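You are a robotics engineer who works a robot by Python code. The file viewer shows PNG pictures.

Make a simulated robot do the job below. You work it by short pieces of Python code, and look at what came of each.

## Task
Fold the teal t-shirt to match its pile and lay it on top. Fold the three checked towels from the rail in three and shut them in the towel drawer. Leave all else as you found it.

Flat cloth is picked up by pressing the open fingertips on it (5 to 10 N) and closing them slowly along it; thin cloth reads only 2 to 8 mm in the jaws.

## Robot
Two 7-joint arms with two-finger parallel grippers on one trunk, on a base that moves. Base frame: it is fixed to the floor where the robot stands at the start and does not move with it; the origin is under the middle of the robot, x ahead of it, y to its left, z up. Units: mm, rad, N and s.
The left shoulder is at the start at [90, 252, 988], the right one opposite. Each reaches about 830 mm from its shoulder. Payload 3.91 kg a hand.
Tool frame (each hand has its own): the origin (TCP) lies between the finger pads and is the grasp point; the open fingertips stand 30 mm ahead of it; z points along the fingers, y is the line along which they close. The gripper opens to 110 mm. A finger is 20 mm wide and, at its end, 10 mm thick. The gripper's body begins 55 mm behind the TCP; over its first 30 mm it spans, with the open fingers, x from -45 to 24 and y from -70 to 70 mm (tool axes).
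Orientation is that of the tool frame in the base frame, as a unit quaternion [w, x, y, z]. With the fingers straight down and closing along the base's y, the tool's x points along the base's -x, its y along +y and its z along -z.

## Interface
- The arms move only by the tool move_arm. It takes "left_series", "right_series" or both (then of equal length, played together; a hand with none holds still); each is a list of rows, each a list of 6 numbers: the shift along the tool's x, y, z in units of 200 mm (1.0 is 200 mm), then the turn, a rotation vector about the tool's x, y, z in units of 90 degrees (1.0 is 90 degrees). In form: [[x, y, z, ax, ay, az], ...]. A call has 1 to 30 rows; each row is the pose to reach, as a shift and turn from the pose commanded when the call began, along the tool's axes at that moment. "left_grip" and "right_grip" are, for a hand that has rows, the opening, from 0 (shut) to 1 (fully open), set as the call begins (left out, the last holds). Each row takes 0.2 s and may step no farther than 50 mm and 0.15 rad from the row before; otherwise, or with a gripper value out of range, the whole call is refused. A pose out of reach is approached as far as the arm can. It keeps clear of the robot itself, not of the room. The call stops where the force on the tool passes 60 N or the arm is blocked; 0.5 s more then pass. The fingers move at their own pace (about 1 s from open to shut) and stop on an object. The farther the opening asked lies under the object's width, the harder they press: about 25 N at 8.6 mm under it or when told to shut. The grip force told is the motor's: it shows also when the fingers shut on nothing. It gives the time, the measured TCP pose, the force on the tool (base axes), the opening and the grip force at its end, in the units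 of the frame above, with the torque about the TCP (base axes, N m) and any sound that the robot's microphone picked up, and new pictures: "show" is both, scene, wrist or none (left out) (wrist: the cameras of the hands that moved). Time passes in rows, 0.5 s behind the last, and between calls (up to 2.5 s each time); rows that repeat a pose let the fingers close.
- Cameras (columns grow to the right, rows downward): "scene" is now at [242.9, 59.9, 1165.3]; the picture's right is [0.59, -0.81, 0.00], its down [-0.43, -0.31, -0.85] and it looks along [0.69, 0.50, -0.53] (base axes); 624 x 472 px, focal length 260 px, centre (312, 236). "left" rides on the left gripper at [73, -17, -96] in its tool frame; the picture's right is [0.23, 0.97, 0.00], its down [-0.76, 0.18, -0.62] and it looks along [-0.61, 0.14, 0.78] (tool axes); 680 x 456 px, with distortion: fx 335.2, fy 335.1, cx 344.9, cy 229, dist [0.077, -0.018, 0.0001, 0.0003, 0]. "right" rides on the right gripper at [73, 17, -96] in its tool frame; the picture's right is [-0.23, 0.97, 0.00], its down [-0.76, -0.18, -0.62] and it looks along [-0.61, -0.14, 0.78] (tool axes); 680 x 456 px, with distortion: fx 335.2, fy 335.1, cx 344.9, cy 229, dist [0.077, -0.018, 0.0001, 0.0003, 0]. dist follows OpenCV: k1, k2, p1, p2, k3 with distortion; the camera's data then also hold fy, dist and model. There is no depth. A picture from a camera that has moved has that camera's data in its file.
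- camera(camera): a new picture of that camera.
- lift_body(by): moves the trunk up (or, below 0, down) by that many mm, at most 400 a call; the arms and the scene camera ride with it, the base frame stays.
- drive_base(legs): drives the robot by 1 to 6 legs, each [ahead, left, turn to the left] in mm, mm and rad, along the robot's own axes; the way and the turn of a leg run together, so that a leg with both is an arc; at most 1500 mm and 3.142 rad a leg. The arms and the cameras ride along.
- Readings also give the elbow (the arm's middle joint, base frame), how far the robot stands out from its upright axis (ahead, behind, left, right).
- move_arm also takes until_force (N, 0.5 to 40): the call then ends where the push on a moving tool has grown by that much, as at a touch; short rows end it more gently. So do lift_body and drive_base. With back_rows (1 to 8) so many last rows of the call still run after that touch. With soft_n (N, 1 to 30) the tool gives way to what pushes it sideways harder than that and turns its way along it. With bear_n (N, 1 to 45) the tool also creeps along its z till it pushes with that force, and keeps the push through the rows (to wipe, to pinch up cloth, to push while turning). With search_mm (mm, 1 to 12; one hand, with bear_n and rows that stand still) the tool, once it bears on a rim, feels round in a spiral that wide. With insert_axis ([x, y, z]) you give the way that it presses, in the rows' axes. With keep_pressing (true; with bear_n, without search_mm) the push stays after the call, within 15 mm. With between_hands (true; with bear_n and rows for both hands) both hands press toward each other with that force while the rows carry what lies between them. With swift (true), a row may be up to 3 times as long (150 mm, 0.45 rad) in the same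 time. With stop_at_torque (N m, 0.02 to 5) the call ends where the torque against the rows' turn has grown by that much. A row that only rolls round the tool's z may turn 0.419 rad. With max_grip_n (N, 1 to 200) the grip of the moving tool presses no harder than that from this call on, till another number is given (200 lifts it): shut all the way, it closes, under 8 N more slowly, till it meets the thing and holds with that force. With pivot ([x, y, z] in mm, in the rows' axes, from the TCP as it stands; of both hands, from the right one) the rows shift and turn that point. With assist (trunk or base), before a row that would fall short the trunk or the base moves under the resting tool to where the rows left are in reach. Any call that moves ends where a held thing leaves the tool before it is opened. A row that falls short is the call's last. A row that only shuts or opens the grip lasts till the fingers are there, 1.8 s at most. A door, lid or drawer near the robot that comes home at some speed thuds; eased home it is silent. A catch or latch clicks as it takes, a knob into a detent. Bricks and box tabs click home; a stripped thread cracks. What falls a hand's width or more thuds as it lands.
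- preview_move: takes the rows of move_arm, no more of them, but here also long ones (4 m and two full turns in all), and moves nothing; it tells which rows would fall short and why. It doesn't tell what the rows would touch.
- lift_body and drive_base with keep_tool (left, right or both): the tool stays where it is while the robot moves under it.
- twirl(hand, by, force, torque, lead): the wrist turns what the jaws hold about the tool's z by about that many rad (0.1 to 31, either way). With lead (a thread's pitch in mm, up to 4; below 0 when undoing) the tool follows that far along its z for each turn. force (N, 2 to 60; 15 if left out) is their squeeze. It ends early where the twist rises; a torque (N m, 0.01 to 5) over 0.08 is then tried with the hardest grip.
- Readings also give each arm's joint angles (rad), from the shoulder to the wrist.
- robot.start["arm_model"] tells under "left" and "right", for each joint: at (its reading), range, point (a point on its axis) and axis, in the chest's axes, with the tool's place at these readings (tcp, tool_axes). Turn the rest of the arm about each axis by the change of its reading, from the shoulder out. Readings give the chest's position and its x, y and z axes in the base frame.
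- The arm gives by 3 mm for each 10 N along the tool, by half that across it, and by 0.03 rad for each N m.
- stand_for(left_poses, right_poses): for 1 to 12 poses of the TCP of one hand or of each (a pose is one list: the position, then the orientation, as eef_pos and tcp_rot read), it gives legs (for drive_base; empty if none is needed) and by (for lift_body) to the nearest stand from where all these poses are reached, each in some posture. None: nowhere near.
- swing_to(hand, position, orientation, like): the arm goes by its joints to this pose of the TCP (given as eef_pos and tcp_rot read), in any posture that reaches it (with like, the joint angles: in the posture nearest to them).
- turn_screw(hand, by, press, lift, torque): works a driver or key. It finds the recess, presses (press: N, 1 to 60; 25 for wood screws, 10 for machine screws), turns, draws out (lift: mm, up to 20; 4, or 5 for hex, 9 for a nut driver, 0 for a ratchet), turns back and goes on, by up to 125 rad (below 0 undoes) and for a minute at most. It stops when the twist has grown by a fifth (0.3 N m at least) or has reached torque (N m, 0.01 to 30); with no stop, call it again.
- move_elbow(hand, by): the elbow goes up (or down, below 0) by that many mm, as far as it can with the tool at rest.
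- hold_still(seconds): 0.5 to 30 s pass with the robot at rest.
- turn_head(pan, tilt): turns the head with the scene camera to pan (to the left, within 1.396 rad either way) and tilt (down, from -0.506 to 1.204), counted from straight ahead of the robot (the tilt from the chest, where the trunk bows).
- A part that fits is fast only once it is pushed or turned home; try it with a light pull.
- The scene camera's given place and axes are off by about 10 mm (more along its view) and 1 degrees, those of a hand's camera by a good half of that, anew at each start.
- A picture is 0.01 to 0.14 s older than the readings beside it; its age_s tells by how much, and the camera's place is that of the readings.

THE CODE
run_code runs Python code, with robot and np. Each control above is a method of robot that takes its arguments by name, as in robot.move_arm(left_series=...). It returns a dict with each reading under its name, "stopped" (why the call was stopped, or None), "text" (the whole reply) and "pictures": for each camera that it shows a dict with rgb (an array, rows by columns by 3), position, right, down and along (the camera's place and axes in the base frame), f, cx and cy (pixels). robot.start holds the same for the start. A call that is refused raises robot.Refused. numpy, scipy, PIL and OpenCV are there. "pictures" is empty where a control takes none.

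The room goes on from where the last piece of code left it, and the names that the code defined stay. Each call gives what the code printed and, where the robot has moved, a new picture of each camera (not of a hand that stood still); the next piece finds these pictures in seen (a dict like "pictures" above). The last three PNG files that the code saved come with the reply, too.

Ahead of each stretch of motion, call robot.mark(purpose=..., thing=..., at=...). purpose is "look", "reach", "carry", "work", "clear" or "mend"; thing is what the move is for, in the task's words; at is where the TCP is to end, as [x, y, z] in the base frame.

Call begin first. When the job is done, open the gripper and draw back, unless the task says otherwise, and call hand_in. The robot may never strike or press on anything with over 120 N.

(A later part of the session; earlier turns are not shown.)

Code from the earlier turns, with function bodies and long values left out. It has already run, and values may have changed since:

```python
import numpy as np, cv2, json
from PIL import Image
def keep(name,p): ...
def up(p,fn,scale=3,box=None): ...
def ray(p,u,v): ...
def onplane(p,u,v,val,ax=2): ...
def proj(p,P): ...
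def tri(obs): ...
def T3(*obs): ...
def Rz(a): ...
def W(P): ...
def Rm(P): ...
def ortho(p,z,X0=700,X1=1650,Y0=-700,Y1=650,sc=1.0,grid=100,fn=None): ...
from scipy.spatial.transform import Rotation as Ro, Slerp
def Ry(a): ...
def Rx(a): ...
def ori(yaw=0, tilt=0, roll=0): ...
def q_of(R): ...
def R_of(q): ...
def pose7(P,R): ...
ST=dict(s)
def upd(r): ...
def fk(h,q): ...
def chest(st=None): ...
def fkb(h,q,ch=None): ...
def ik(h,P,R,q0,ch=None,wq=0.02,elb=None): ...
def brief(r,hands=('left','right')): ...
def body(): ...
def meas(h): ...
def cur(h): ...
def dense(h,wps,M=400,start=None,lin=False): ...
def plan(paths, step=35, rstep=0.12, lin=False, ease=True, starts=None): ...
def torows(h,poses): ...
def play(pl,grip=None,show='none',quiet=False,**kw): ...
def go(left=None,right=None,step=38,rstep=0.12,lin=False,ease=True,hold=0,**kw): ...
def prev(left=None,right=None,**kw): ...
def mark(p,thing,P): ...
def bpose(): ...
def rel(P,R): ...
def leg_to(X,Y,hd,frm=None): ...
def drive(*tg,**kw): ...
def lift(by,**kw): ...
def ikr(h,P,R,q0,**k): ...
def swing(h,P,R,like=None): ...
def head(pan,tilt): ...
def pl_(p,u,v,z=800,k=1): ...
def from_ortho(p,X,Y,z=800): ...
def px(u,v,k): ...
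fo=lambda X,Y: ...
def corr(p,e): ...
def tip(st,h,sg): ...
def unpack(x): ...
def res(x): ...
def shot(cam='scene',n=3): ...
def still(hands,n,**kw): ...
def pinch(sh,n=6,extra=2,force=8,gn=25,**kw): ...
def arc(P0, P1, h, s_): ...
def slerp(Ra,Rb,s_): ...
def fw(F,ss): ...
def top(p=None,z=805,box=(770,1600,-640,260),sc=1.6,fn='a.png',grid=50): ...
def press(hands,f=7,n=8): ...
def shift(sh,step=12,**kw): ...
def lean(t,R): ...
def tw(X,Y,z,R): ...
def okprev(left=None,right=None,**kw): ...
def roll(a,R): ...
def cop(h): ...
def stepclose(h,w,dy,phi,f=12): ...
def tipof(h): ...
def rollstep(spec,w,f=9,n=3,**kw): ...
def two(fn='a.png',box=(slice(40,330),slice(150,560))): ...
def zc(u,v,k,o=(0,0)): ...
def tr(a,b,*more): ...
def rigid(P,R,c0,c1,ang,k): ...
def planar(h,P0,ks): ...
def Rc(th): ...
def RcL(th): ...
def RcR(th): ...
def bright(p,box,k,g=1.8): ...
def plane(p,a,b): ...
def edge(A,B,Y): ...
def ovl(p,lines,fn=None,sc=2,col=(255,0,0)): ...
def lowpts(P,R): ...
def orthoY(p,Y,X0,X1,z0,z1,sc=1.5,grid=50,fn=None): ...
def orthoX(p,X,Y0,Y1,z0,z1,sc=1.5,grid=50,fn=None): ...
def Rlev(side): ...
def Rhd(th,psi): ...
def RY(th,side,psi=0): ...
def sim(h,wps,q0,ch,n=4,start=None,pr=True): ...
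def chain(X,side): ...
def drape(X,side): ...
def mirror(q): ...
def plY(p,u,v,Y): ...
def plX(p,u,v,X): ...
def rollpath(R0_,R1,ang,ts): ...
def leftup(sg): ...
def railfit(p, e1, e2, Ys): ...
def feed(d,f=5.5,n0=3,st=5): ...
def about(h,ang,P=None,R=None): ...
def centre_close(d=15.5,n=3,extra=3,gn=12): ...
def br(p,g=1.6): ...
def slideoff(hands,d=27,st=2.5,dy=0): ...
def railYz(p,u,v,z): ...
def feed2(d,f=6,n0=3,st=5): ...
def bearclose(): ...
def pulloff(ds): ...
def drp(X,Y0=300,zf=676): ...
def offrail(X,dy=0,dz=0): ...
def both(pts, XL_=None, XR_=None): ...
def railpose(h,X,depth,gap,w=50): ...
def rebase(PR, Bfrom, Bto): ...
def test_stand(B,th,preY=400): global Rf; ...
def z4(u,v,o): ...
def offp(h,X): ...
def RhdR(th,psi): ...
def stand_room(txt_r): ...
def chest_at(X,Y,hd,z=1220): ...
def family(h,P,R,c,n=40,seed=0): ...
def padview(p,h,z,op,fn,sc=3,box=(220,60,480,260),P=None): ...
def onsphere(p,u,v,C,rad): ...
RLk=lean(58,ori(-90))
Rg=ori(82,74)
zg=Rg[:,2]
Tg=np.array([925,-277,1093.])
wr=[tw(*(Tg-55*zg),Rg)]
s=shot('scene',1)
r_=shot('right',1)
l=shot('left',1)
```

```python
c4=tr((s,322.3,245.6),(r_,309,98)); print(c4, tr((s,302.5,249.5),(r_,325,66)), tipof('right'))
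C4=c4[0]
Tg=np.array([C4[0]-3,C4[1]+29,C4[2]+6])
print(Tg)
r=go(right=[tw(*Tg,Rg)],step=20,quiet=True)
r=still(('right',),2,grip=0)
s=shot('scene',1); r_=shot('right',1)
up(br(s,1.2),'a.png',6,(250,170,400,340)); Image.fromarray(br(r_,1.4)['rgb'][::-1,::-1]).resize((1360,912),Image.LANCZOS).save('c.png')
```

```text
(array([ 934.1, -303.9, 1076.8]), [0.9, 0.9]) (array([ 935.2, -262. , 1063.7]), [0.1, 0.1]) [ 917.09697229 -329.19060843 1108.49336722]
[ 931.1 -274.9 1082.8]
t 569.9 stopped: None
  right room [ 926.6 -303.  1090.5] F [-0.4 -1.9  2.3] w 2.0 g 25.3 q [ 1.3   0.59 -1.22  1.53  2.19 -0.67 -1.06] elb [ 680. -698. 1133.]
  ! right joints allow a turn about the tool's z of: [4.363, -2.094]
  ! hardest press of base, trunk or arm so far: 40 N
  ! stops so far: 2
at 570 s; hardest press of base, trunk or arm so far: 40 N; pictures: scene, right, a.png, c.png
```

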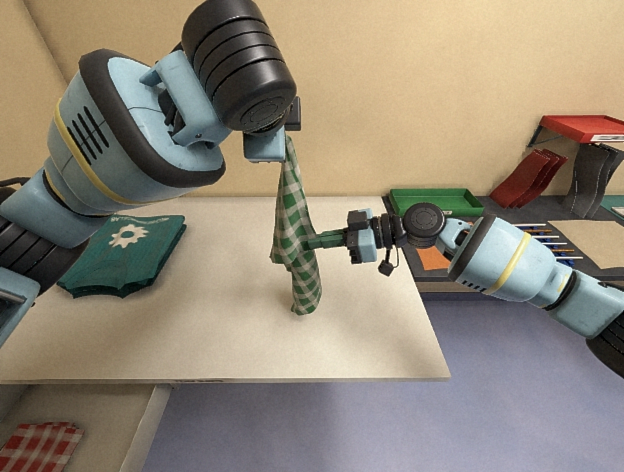

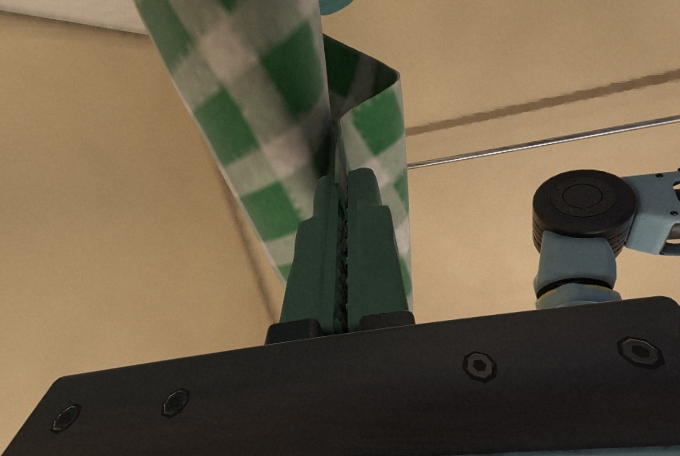

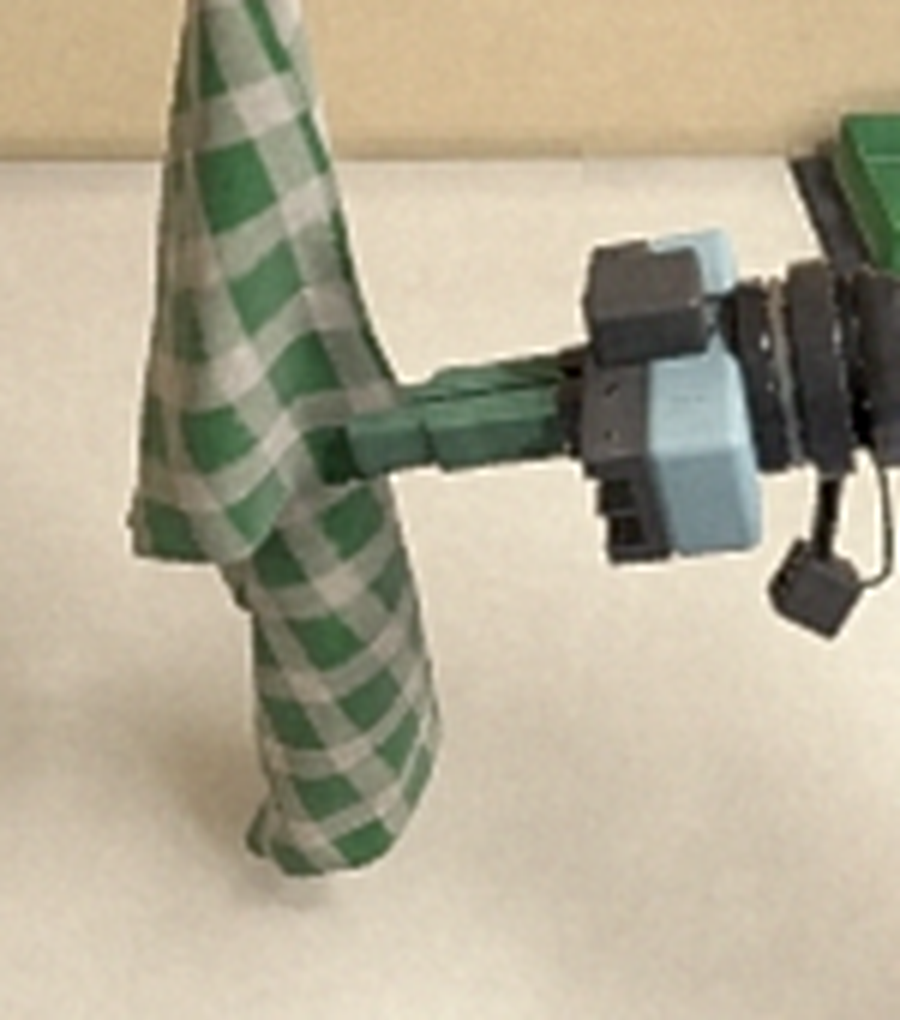

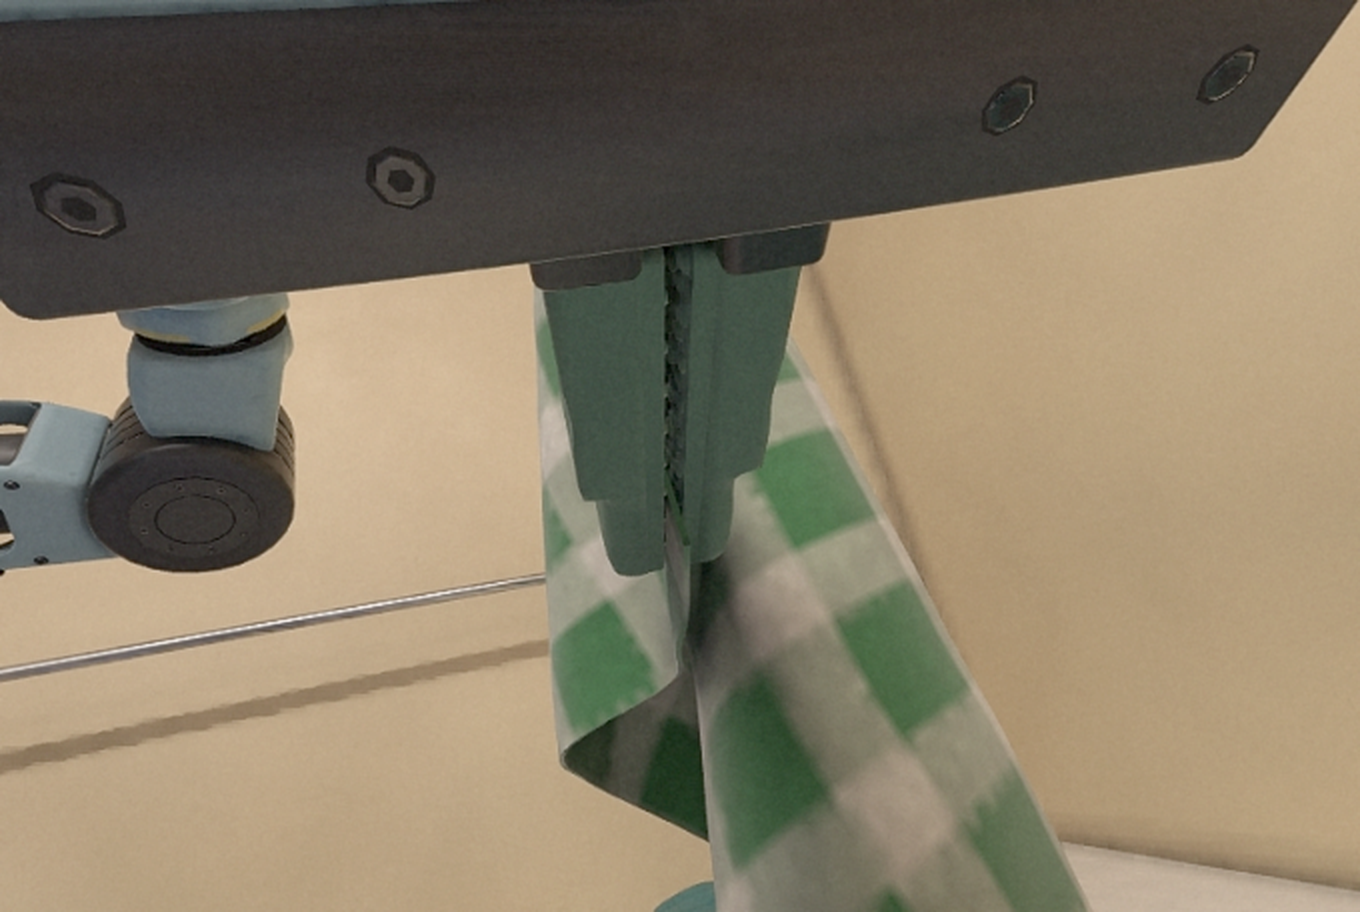

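```python
RRk=lean(58,ori(90))
SR=Slerp([0,1],Ro.from_matrix([cur('right')[1],RRk]))
wl=[tw(960,-200,1275,RLk),tw(960,-165,1262,RLk)]
wr=[tw(945,-365,1140,SR(0.4).as_matrix()),tw(960,-405,1262,RRk)]
pl=plan({'left':wl,'right':wr},24,0.11); print([int(np.linalg.norm(a[0]+30*a[1][:,2]-b[0]-30*b[1][:,2])) for a,b in zip(pl['left'],pl['right'])])
okprev(left=wl,right=wr)
mark('work','green checked towel',wr[-1][0])
r=go(left=wl,right=wr,step=24,rstep=0.11)
s=shot('scene',1); r_=shot('right',1); l=shot('left',1)
up(br(s,1.2),'a.png',4,(180,110,450,370))
```

```text
[206, 205, 205, 207, 210, 213, 213, 214, 215, 218, 221, 224, 228, 232, 236, 240]
t 575.1 stopped: None
  left room [ 935.8 -163.7 1277.9] F [-0.6 -2.4 -0.3] w 2.0 g 24.8 q [ 1.6   0.47 -0.99  1.96  0.62 -1.77 -0.5 ] elb [ 720.   97. 1223.]
  right room [ 933.9 -402.9 1278.5] F [0.6 3.2 0.9] w 2.0 g 25.4 q [ 2.19  0.59 -1.7   1.97  0.96 -1.38 -0.1 ] elb [ 679. -697. 1375.]
  ! left joints allow a turn about the tool's z of: [3.316, -3.491]
  ! right joints allow a turn about the tool's z of: [4.363, -3.316]
  ! hardest press of base, trunk or arm so far: 40 N
  ! stops so far: 2
at 576 s; hardest press of base, trunk or arm so far: 40 N; pictures: scene, right, left, a.png
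```

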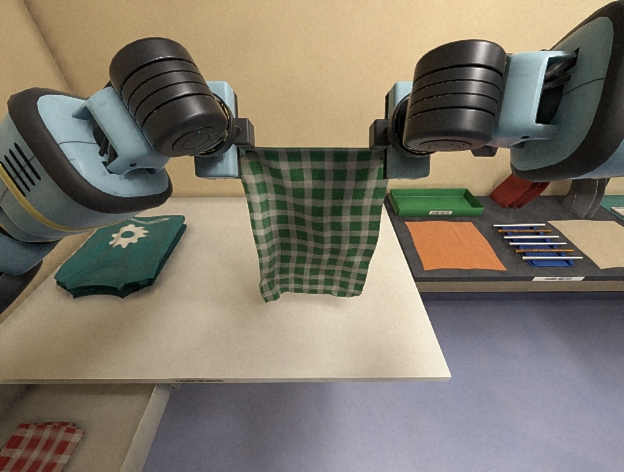

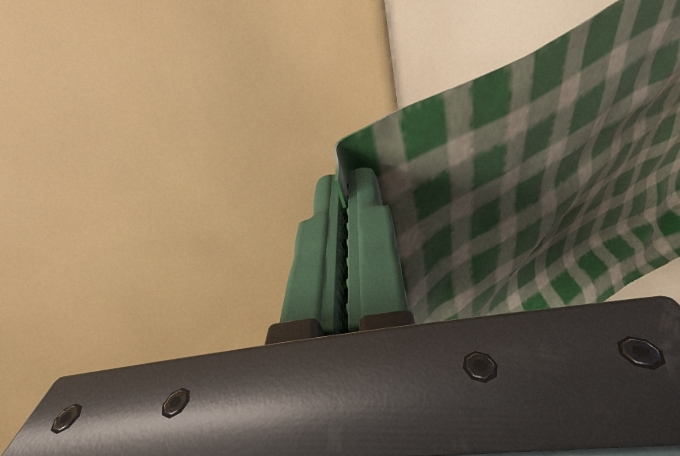

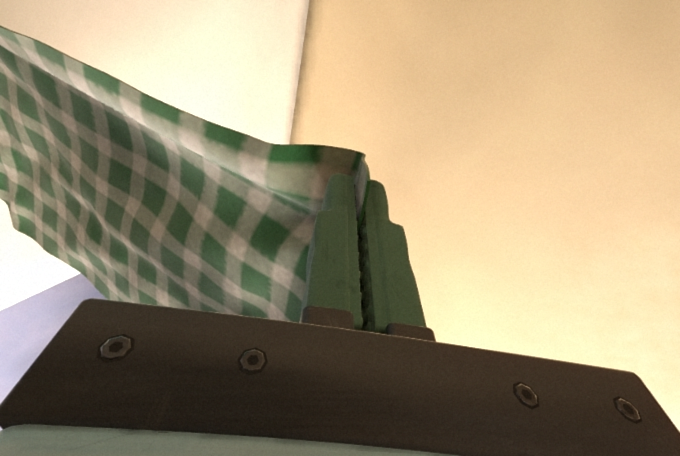

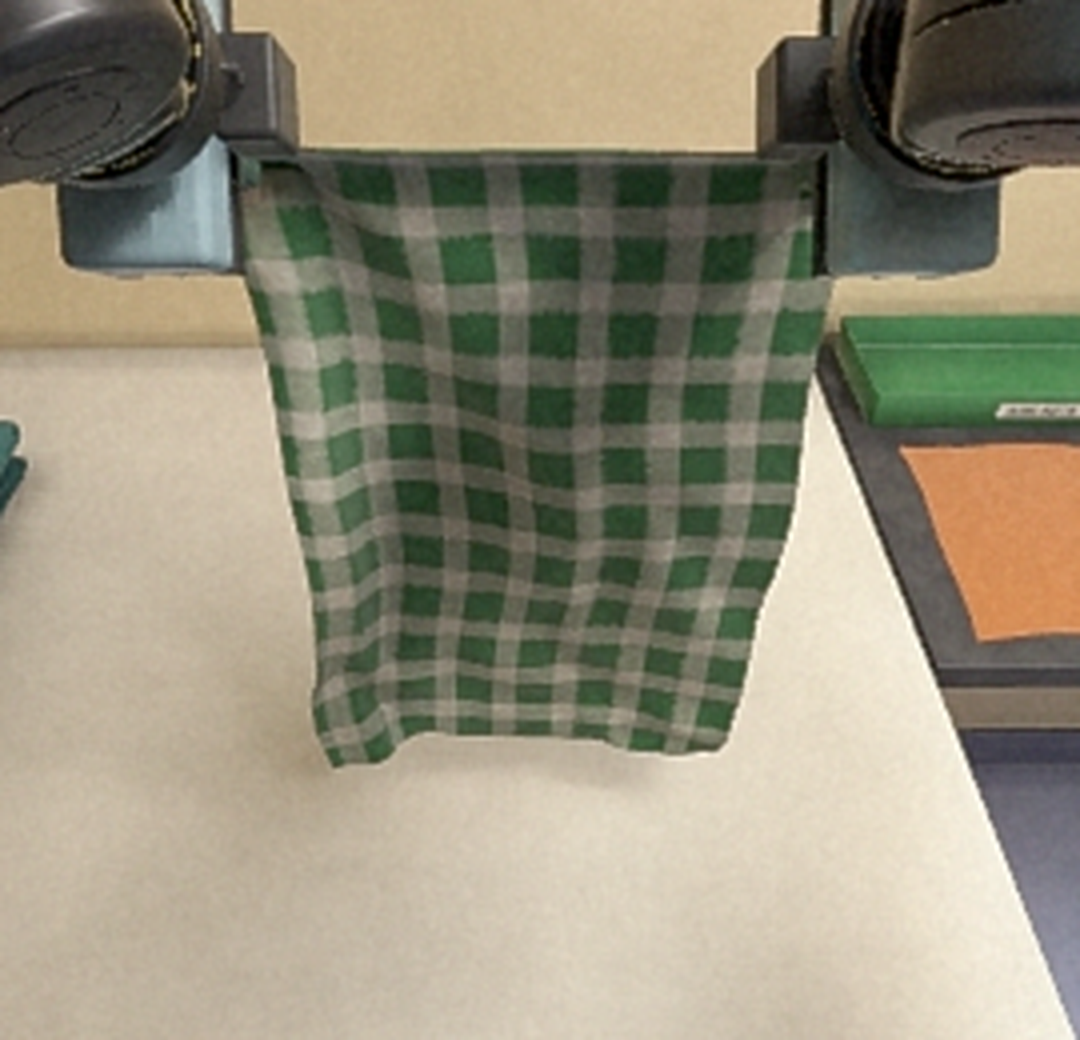

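```python
def two(pts,YL=-167,YR=-403):
    return dict(left=[tw(X,YL,z,lean(t,ori(-90))) for X,z,t in pts],right=[tw(X,YR,z,lean(t,ori(90))) for X,z,t in pts])
pa=[(1060,1252,60),(1150,1236,62)]
pb=[(1146,1206,61),(1092,1162,58),(990,1060,52),(880,945,44),(800,858,38),(752,822,35)]
prev(**two(pa+pb))
ch=(np.array(ST['chest position']),np.array(ST['chest axes']).T)
sim('left',two(pa+pb)['left'],ST['left_joint angles'],ch,start=cur('left'));sim('right',two(pa+pb)['right'],ST['right_joint angles'],ch,start=cur('right'));
print(plX(s,270,302,965),plX(s,355,297,965),plX(s,312,293,965))
```

```text
25 rows: every row is in reach
l [1060. -167. 1252.] [ 1.61  0.39 -1.04  1.6   0.53 -1.49 -0.62] 0.0 0.0 elb [ 730.   71. 1223.] wr [ 869. -167. 1362.]
l [1150. -167. 1236.] [ 1.63  0.26 -1.07  1.17  0.49 -1.19 -0.74] 0.0 0.0 elb [ 741.   26. 1230.] wr [ 956. -167. 1339.]
l [1146. -167. 1206.] [ 1.58  0.27 -1.08  1.21  0.47 -1.19 -0.71] 0.0 0.0 elb [ 739.   32. 1214.] wr [ 954. -167. 1313.]
l [1092. -167. 1162.] [ 1.48  0.38 -1.1   1.49  0.45 -1.32 -0.61] 0.0 0.0 elb [ 725.   65. 1182.] wr [ 905. -167. 1279.]
l [ 990. -167. 1060.] [ 1.27  0.51 -1.16  1.87  0.38 -1.48 -0.42] 0.0 0.0 elb [ 690.  105. 1124.] wr [ 817. -167. 1195.]
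l [ 880. -167.  945.] [ 1.04  0.59 -1.28  2.1   0.26 -1.56 -0.26] 0.0 0.0 elb [ 643.  128. 1069.] wr [ 727. -167. 1103.]
l [ 800. -167.  858.] [ 0.86  0.61 -1.39  2.14  0.13 -1.54 -0.15] 0.0 0.0 elb [ 602.  135. 1032.] wr [ 665. -167. 1031.]
l [ 752. -167.  822.] [ 0.77  0.62 -1.46  2.17  0.06 -1.54 -0.09] 0.0 0.0 elb [ 579.  138. 1016.] wr [ 626. -167. 1002.]
r [1060. -403. 1252.] [ 2.1   0.48 -1.73  1.6   0.89 -1.16 -0.25] 0.0 0.0 elb [ 704. -663. 1354.] wr [ 869. -403. 1362.]
r [1150. -403. 1236.] [ 2.    0.32 -1.75  1.17  0.89 -0.94 -0.41] 0.0 0.0 elb [ 728. -612. 1328.] wr [ 956. -403. 1339.]
r [1146. -403. 1206.] [ 1.96  0.33 -1.76  1.21  0.85 -0.94 -0.36] 0.0 0.0 elb [ 730. -616. 1316.] wr [ 954. -403. 1313.]
r [1092. -403. 1162.] [ 1.94  0.43 -1.79  1.49  0.78 -1.05 -0.2 ] 0.0 0.0 elb [ 722. -649. 1308.] wr [ 905. -403. 1279.]
r [ 990. -403. 1060.] [ 1.84  0.54 -1.86  1.87  0.63 -1.22  0.05] 0.0 0.0 elb [ 712. -683. 1271.] wr [ 817. -403. 1195.]
r [ 880. -403.  945.] [ 1.65  0.56 -1.96  2.1   0.48 -1.35  0.26] 0.0 0.0 elb [ 706. -691. 1213.] wr [ 727. -403. 1103.]
r [ 800. -403.  858.] [ 1.47  0.53 -2.06  2.14  0.34 -1.41  0.39] 0.0 0.0 elb [ 697. -683. 1157.] wr [ 665. -403. 1031.]
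r [ 752. -403.  822.] [ 1.37  0.51 -2.11  2.17  0.27 -1.45  0.45] 0.0 0.0 elb [ 689. -678. 1128.] wr [ 626. -403. 1002.]
[ 965.         -165.14306984  838.28111882] [ 965.         -398.38982238  858.1585692 ] [ 965.         -281.54678939  876.91121096]
at 578 s; hardest press of base, trunk or arm so far: 40 N; pictures: scene
```

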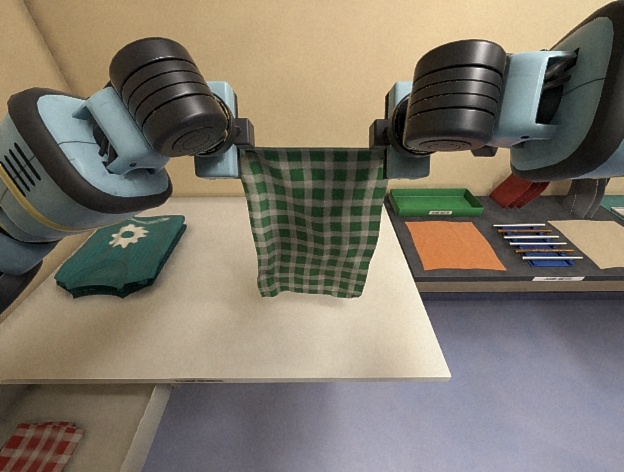

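```python
pa=[(1080,1254,60),(1182,1240,63)]
pb=[(1178,1208,62),(1122,1164,59),(1020,1062,53),(910,948,45),(826,860,40),(778,824,38)]
okprev(**two(pa+pb))
mark('work','green checked towel',two(pb)['right'][-1][0])
r=go(**two(pa),step=19,quiet=True)
r=go(**two(pb),step=22)
s=shot('scene',2); r_=shot('right',2); l=shot('left',2)
Image.fromarray(ortho(br(s,1.2),805,700,1300,-520,-50,2,50)).save('a.png'); up(br(l,1.3),'b.png',1.4); up(br(r_,1.3),'c.png',1.4)
```

```text
t 587.5 stopped: None
  left room [ 760.2 -166.   848. ] F [-0.2 -0.1 -0.1] w 2.0 g 25.2 q [ 0.78  0.61 -1.43  2.11  0.03 -1.5  -0.11] elb [ 583.  135. 1017.]
  right room [ 758.8 -402.5  847.5] F [0.2 0.5 0.6] w 2.0 g 24.9 q [ 1.37  0.52 -2.09  2.11  0.24 -1.43  0.42] elb [ 689. -678. 1128.]
  ! left joints allow a turn about the tool's z of: [3.84, -3.142]
  ! right joints allow a turn about the tool's z of: [4.014, -3.84]
  ! hardest press of base, trunk or arm so far: 40 N
  ! stops so far: 2
at 588 s; hardest press of base, trunk or arm so far: 40 N; pictures: scene, right, left, a.png, b.png, c.png
```

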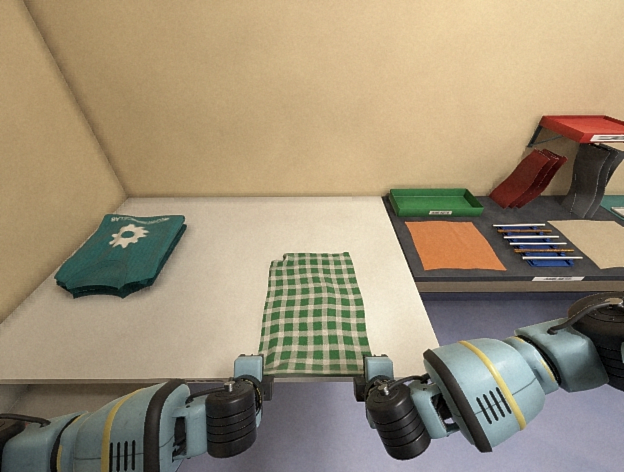

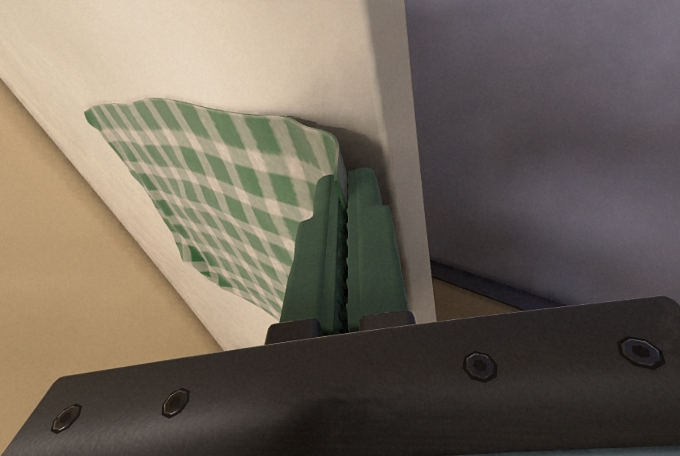

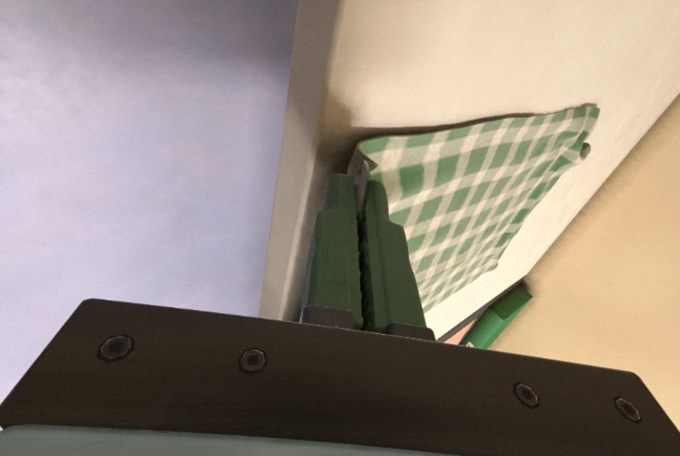

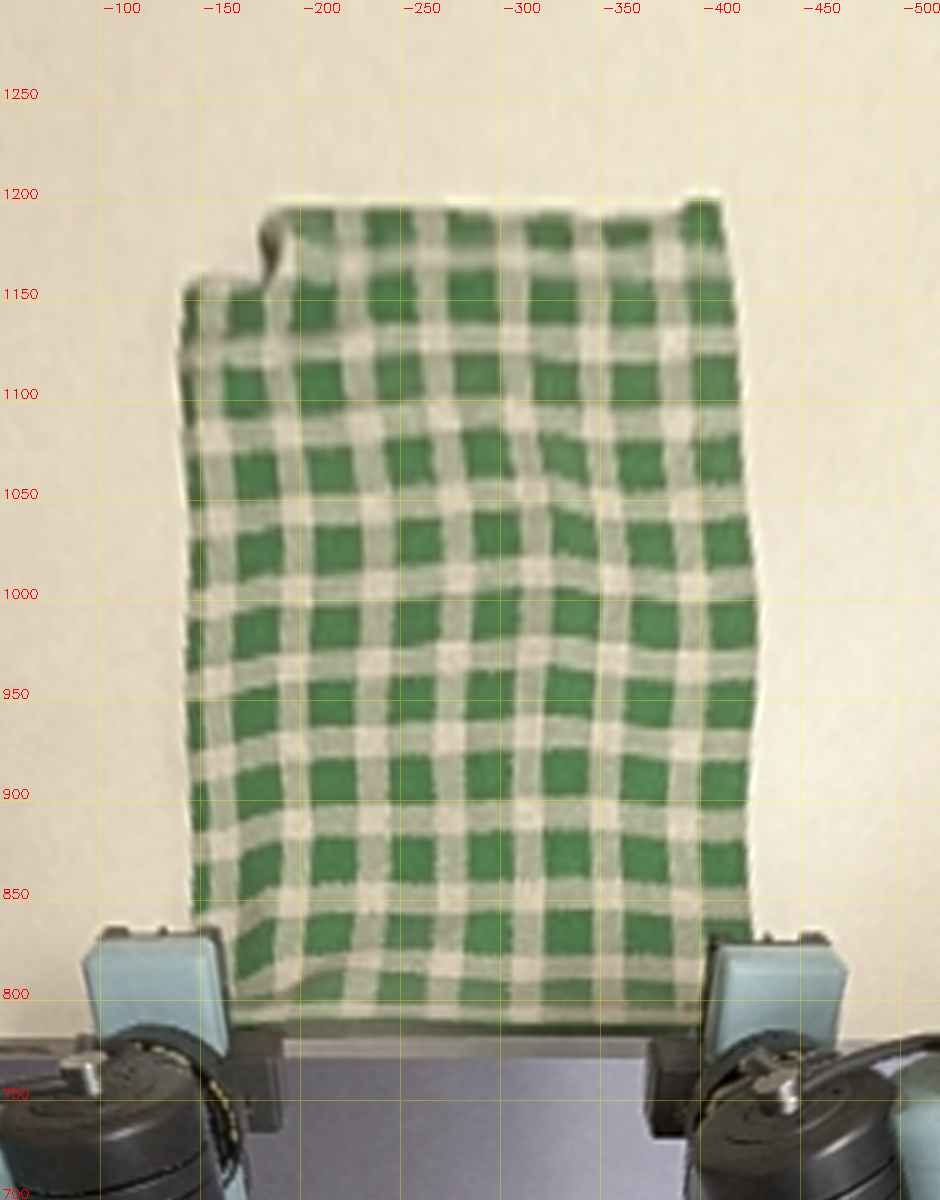

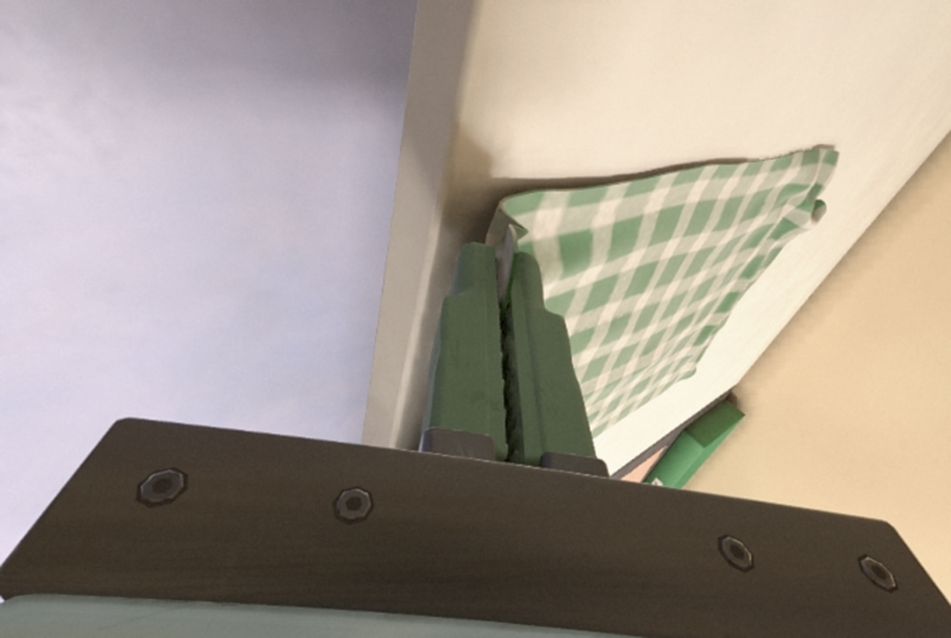

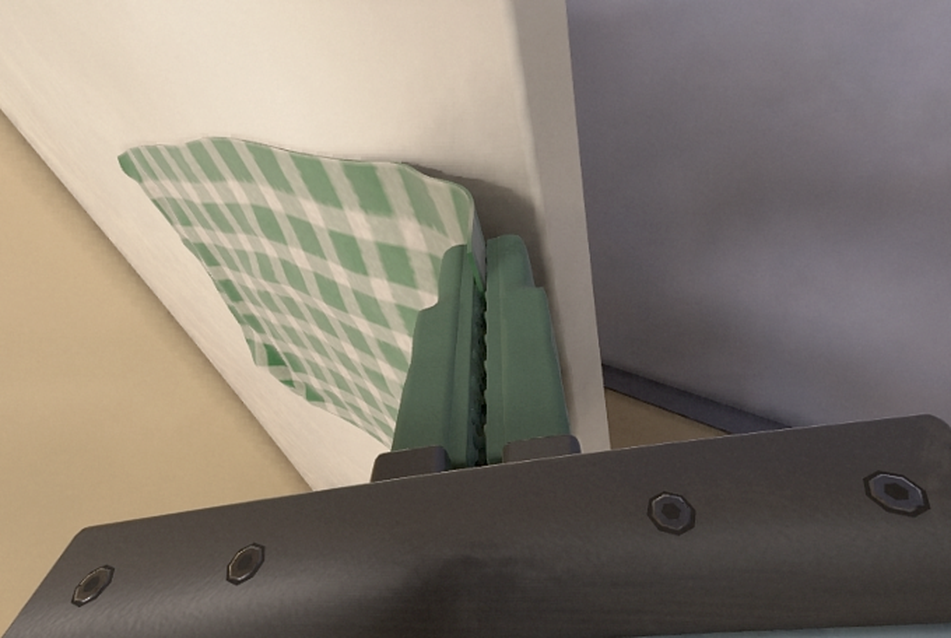

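```python
def twoY(pts):
    return dict(left=[tw(X,-285+d,z,lean(t,ori(-90))) for X,d,z,t in pts],right=[tw(X,-285-d,z,lean(t,ori(90))) for X,d,z,t in pts])
pc=[(764,135,822,38),(760,165,830,36),(790,165,865,25),(860,135,865,8),(900,116,850,0)]
okprev(**twoY(pc))
mark('clear','green checked towel',twoY(pc)['right'][2][0])
r=still(('left','right'),1,grip=28,quiet=True)
r=go(**twoY(pc[:2]),step=16,quiet=True)
mark('reach','green checked towel',tw(900,-401,803,ori(90))[0])
r=go(**twoY(pc[2:]),step=28,grip=50)
s=shot('scene',2); r_=shot('right',2); l=shot('left',2)
Image.fromarray(ortho(br(s,1.2),805,700,1300,-520,-50,2,50)).save('a.png')
Image.fromarray(np.hstack([ortho(br(l,1.3),804,760,1020,-290,-120,3.2,20),ortho(br(r_,1.3),804,760,1020,-450,-280,3.2,20)])).save('b.png')
```

```text
t 592.3 stopped: None
  left room [ 900.6 -167.1  878.9] F [-0.5  0.1  0.6] w 50.0 g 0.0 q [ 1.16  0.35 -1.2   1.35  1.01 -1.58 -0.67] elb [ 689.   57. 1082.]
  right room [ 899.5 -401.   880. ] F [-0.5 -0.1  0.1] w 50.0 g 0.0 q [ 1.6   0.36 -1.91  1.36  1.51 -1.16 -0.54] elb [ 729. -627. 1194.]
  ! left joints allow a turn about the tool's z of: [2.443, -4.363]
  ! right joints allow a turn about the tool's z of: [3.491, -2.443]
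  ! hardest press of base, trunk or arm so far: 40 N
  ! stops so far: 2
at 592 s; hardest press of base, trunk or arm so far: 40 N; pictures: scene, right, left, a.png, b.png
```

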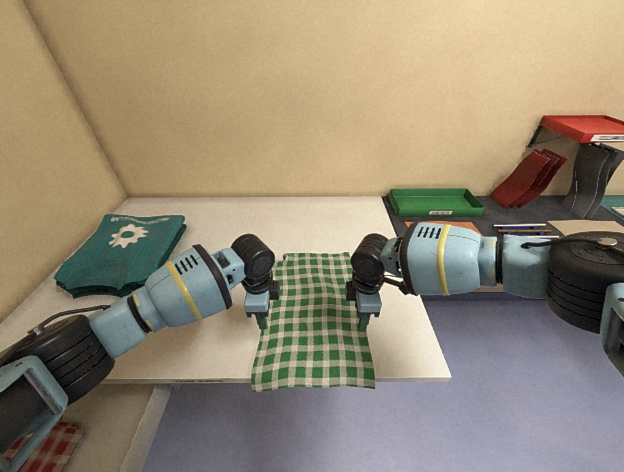

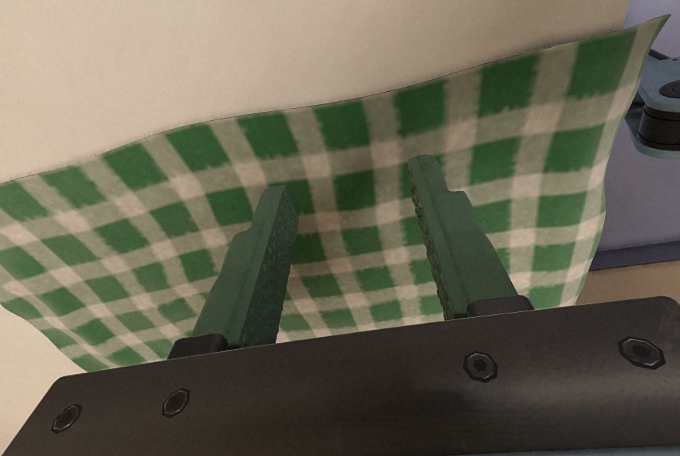

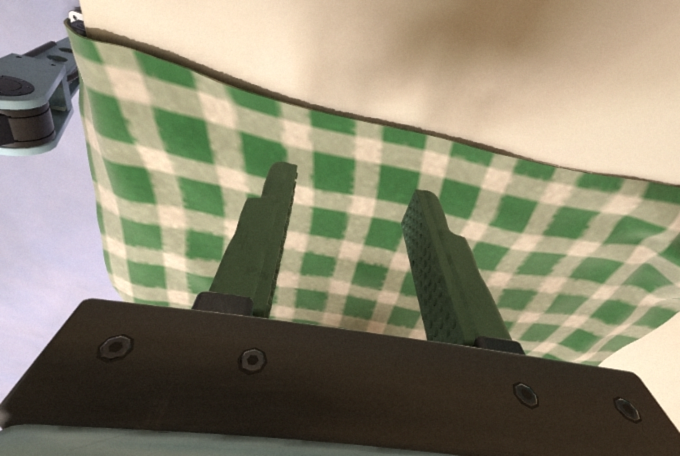

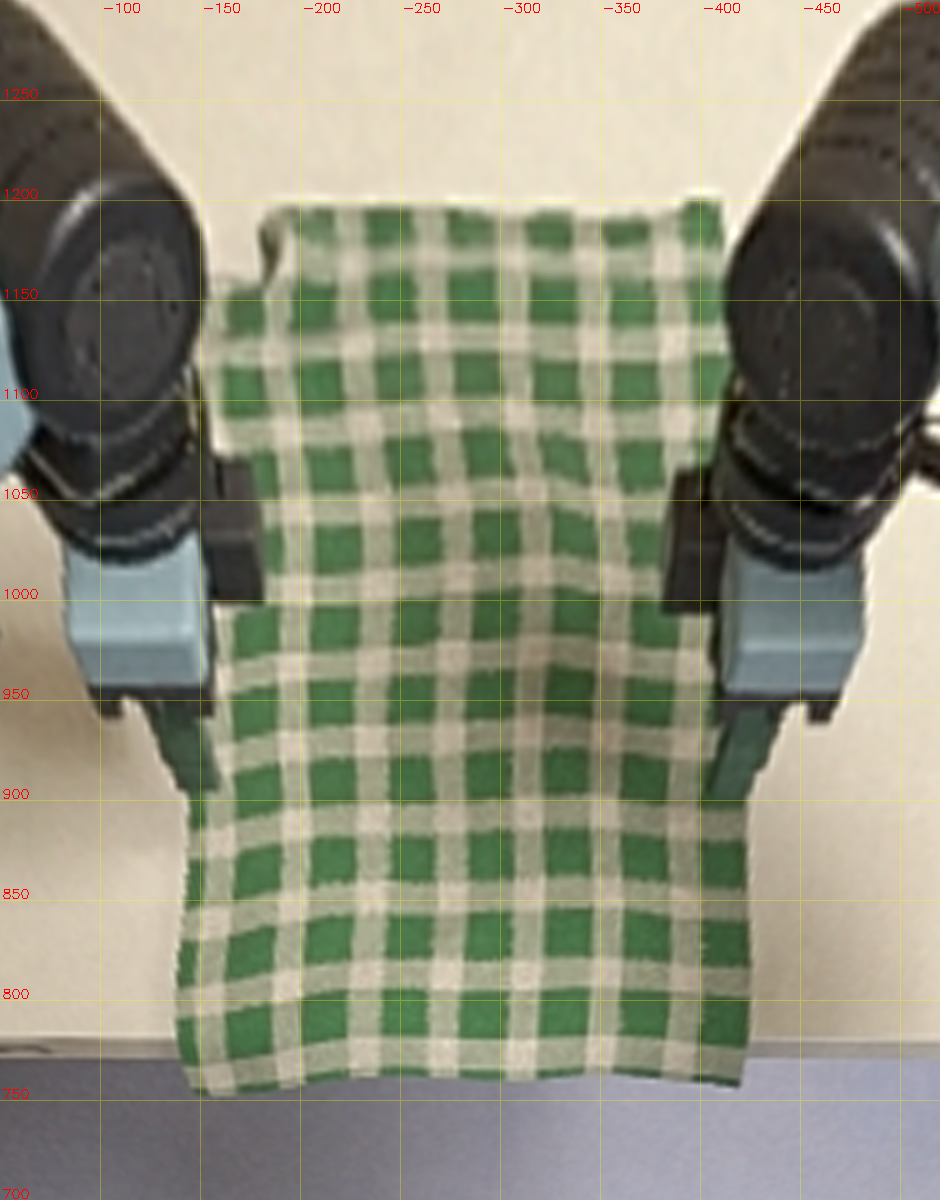

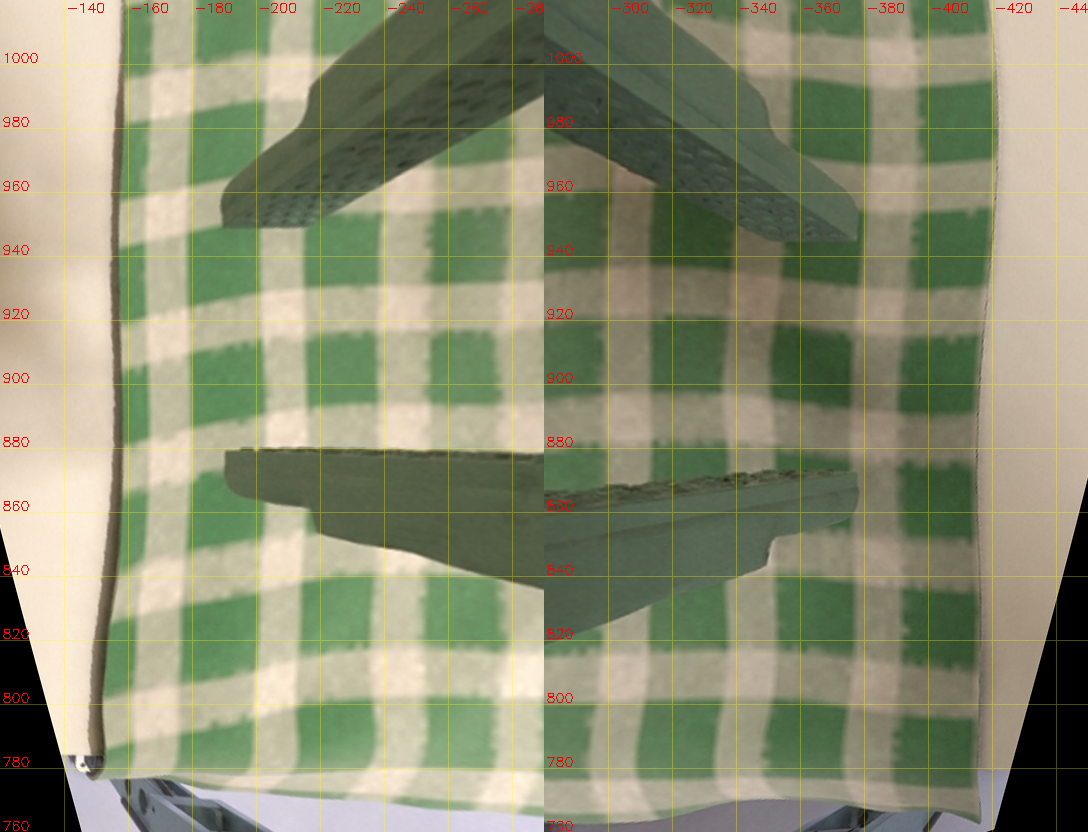

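```python
wl=[tw(895,-176,811,ori(-90))]; wr=[tw(898,-396,811,ori(90))]
mark('reach','green checked towel',tw(898,-396,803,ori(90))[0])
r=go(left=wl,right=wr,step=16,quiet=True)
r=press(('left','right'),f=8,n=6)
print(tipof('left'),tipof('right'))
if min(ST['left_contact_force'][2],ST['right_contact_force'][2])>4:
    mark('work','green checked towel',cur('right')[0])
    r=pinch({'left':[0,0],'right':[0,0]},n=6,extra=2,force=8)
l=shot('left',2); r_=shot('right',2); s=shot('scene',2)
up(br(l,1.3),'b.png',1.5); up(br(r_,1.3),'c.png',1.5); up(br(s,1.2),'a.png',4,(200,230,430,410))
```

```text
t 595.5 stopped: None
  left room [ 896.2 -174.8  828.5] F [-0.5  1.9 13.1] w 49.9 g 0.0 q [ 1.1   0.3  -1.23  1.24  0.96 -1.48 -0.71] elb [ 680.   39. 1063.]
  right room [ 897.7 -395.7  829.6] F [ 0.4 -2.2 10.4] w 50.0 g 0.1 q [ 1.49  0.3  -1.92  1.23  1.47 -1.11 -0.58] elb [ 726. -608. 1160.]
  ! left joints allow a turn about the tool's z of: [2.443, -4.363]
  ! right joints allow a turn about the tool's z of: [3.665, -2.443]
  ! hardest press of base, trunk or arm so far: 40 N
  ! stops so far: 2
[ 895.94357817 -174.77289021  798.50078001] [ 897.6343626  -395.80961793  799.60023978]
t 602.1 stopped: None
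  left room [ 895.3 -175.2  828.5] F [-0.9 -0.3  7. ] w 2.9 g 5.0 q [ 1.1   0.3  -1.23  1.25  0.96 -1.48 -0.7 ] elb [ 680.   40. 1062.]
  right room [ 897.1 -395.3  829.6] F [-1.1  0.1  9.1] w 3.1 g 4.9 q [ 1.49  0.3  -1.91  1.24  1.47 -1.1  -0.57] elb [ 726. -610. 1160.]
  ! left joints allow a turn about the tool's z of: [2.443, -4.363]
  ! right joints allow a turn about the tool's z of: [3.665, -2.443]
  ! hardest press of base, trunk or arm so far: 40 N
  ! stops so far: 2
at 602 s; hardest press of base, trunk or arm so far: 40 N; pictures: scene, right, left, b.png, c.png, a.png
```

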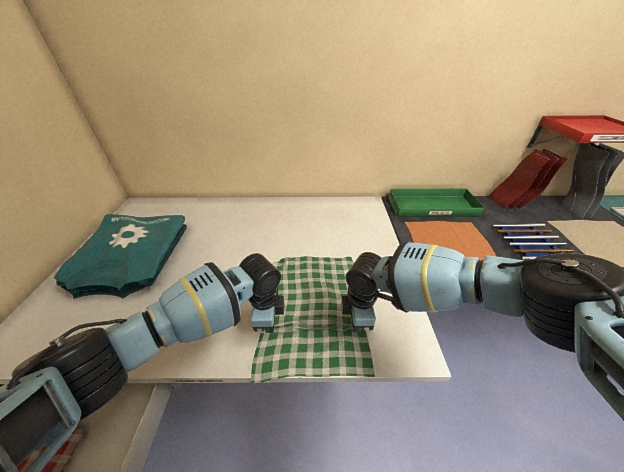

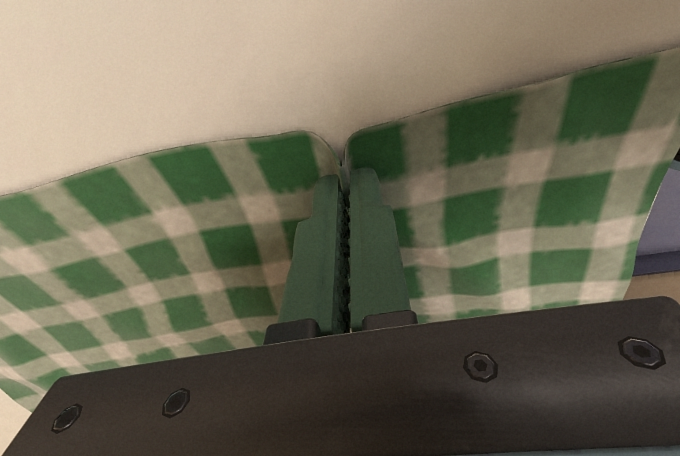

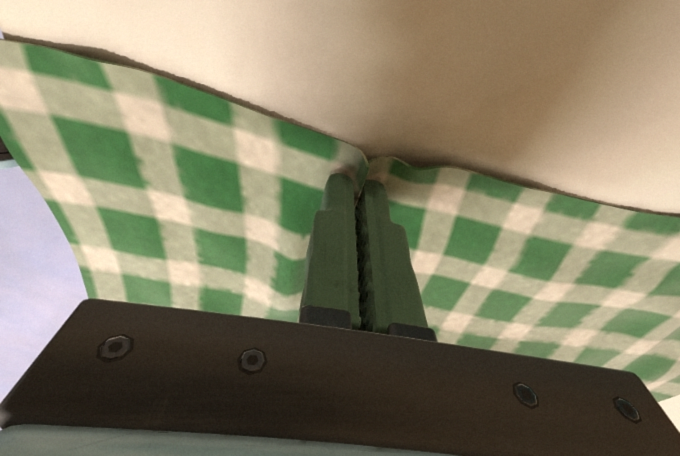

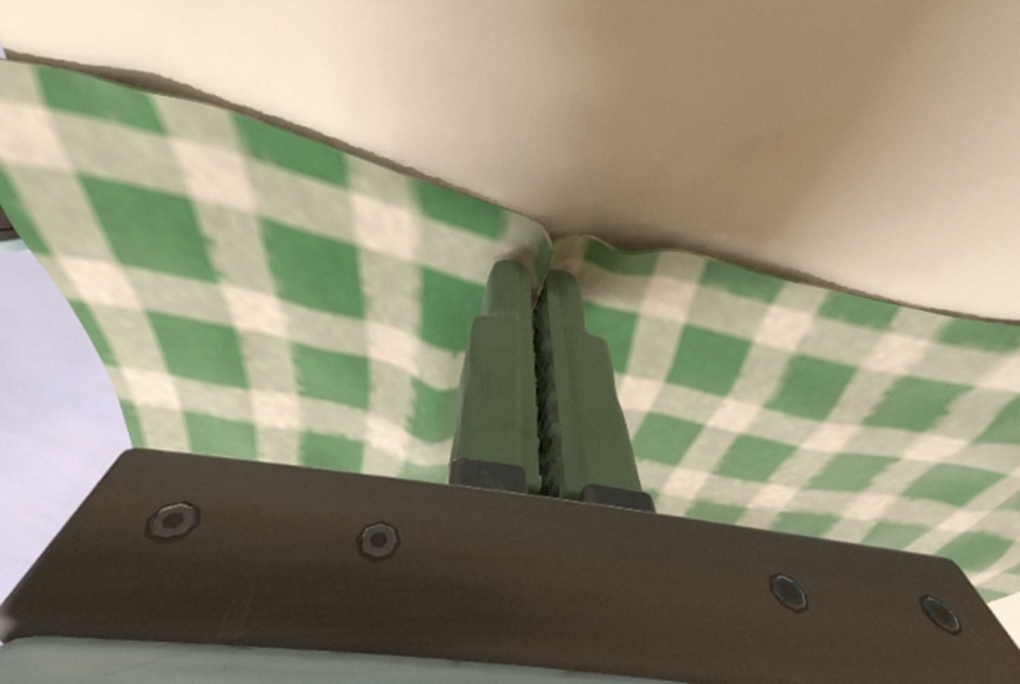

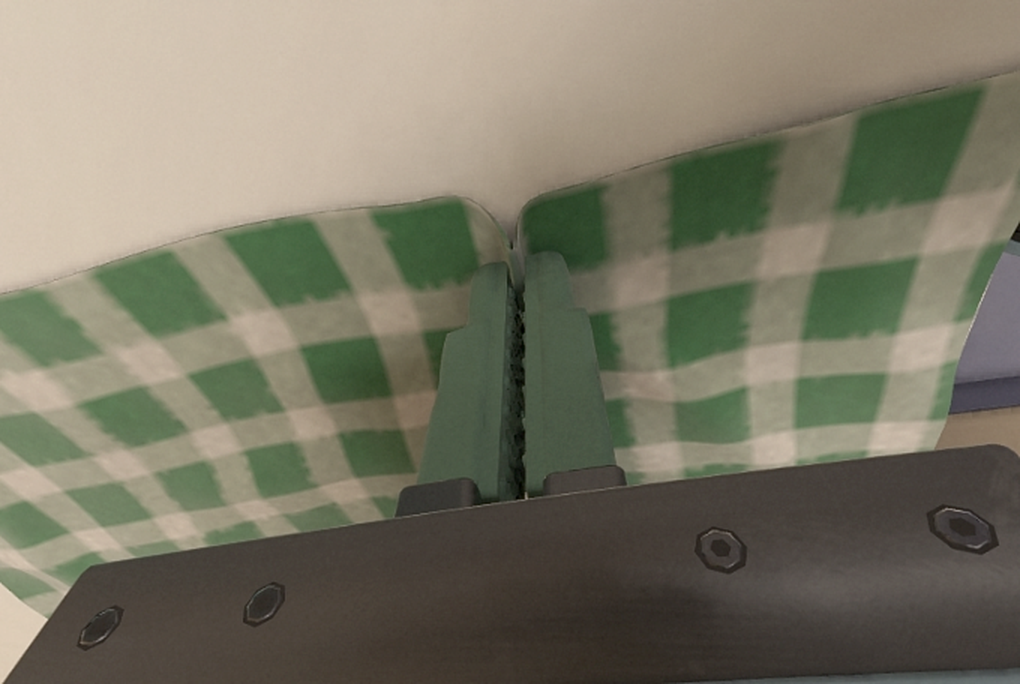

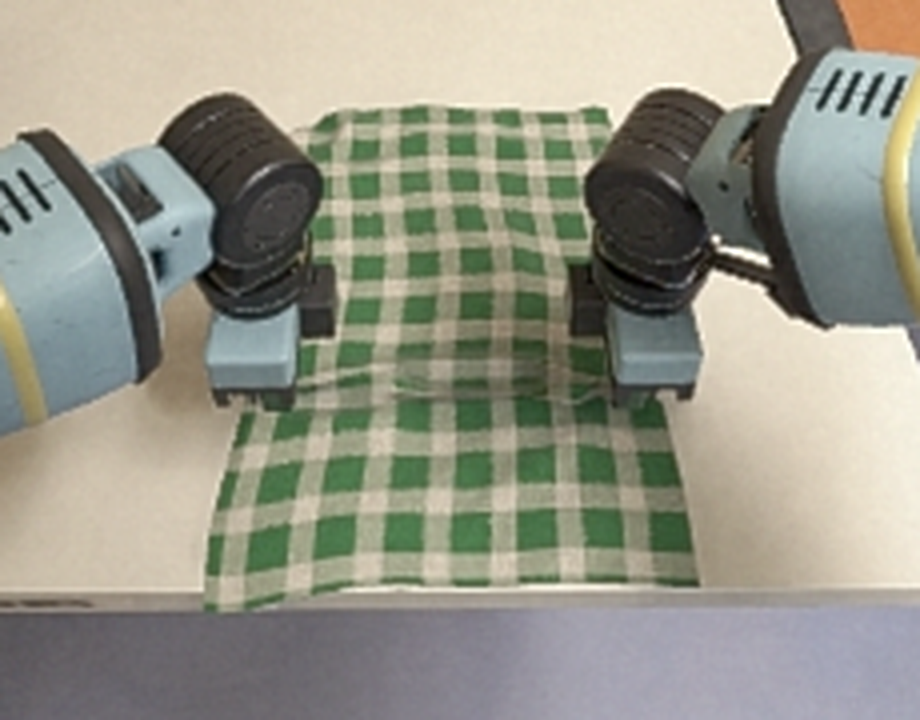

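```python
def two(pts,YL=-175.5,YR=-395.5):
    return dict(left=[tw(X,YL,z,lean(t,ori(-90))) for X,z,t in pts],right=[tw(X,YR,z,lean(t,ori(90))) for X,z,t in pts])
pu=[(897,830,0),(915,930,10),(915,1040,22),(885,1100,30)]
okprev(**two(pu))
mark('carry','green checked towel',two(pu)['right'][-1][0])
r=go(**two(pu),step=20,max_grip_n=200,grip=0)
l=shot('left',1); r_=shot('right',1); s=shot('scene',1)
up(br(l,1.3),'b.png',1.5); up(br(r_,1.3),'c.png',1.5); up(br(s,1.2),'a.png',4,(180,180,450,410))
```

```text
t 606.2 stopped: None
  left room [ 870.2 -174.5 1121.2] F [-0.3  0.7  0.4] w 2.8 g 4.9 q [ 1.51  0.53 -1.18  2.02  0.97 -1.79 -0.27] elb [ 709.  111. 1190.]
  right room [ 869.5 -395.4 1122.1] F [-0.7  0.1  0.2] w 2.9 g 4.7 q [ 2.04  0.57 -1.79  2.03  1.24 -1.35 -0.06] elb [ 698. -692. 1329.]
  ! left joints allow a turn about the tool's z of: [2.967, -3.491]
  ! right joints allow a turn about the tool's z of: [3.491, -2.967]
  ! hardest press of base, trunk or arm so far: 40 N
  ! stops so far: 2
at 607 s; hardest press of base, trunk or arm so far: 40 N; pictures: scene, right, left, b.png, c.png, a.png
```

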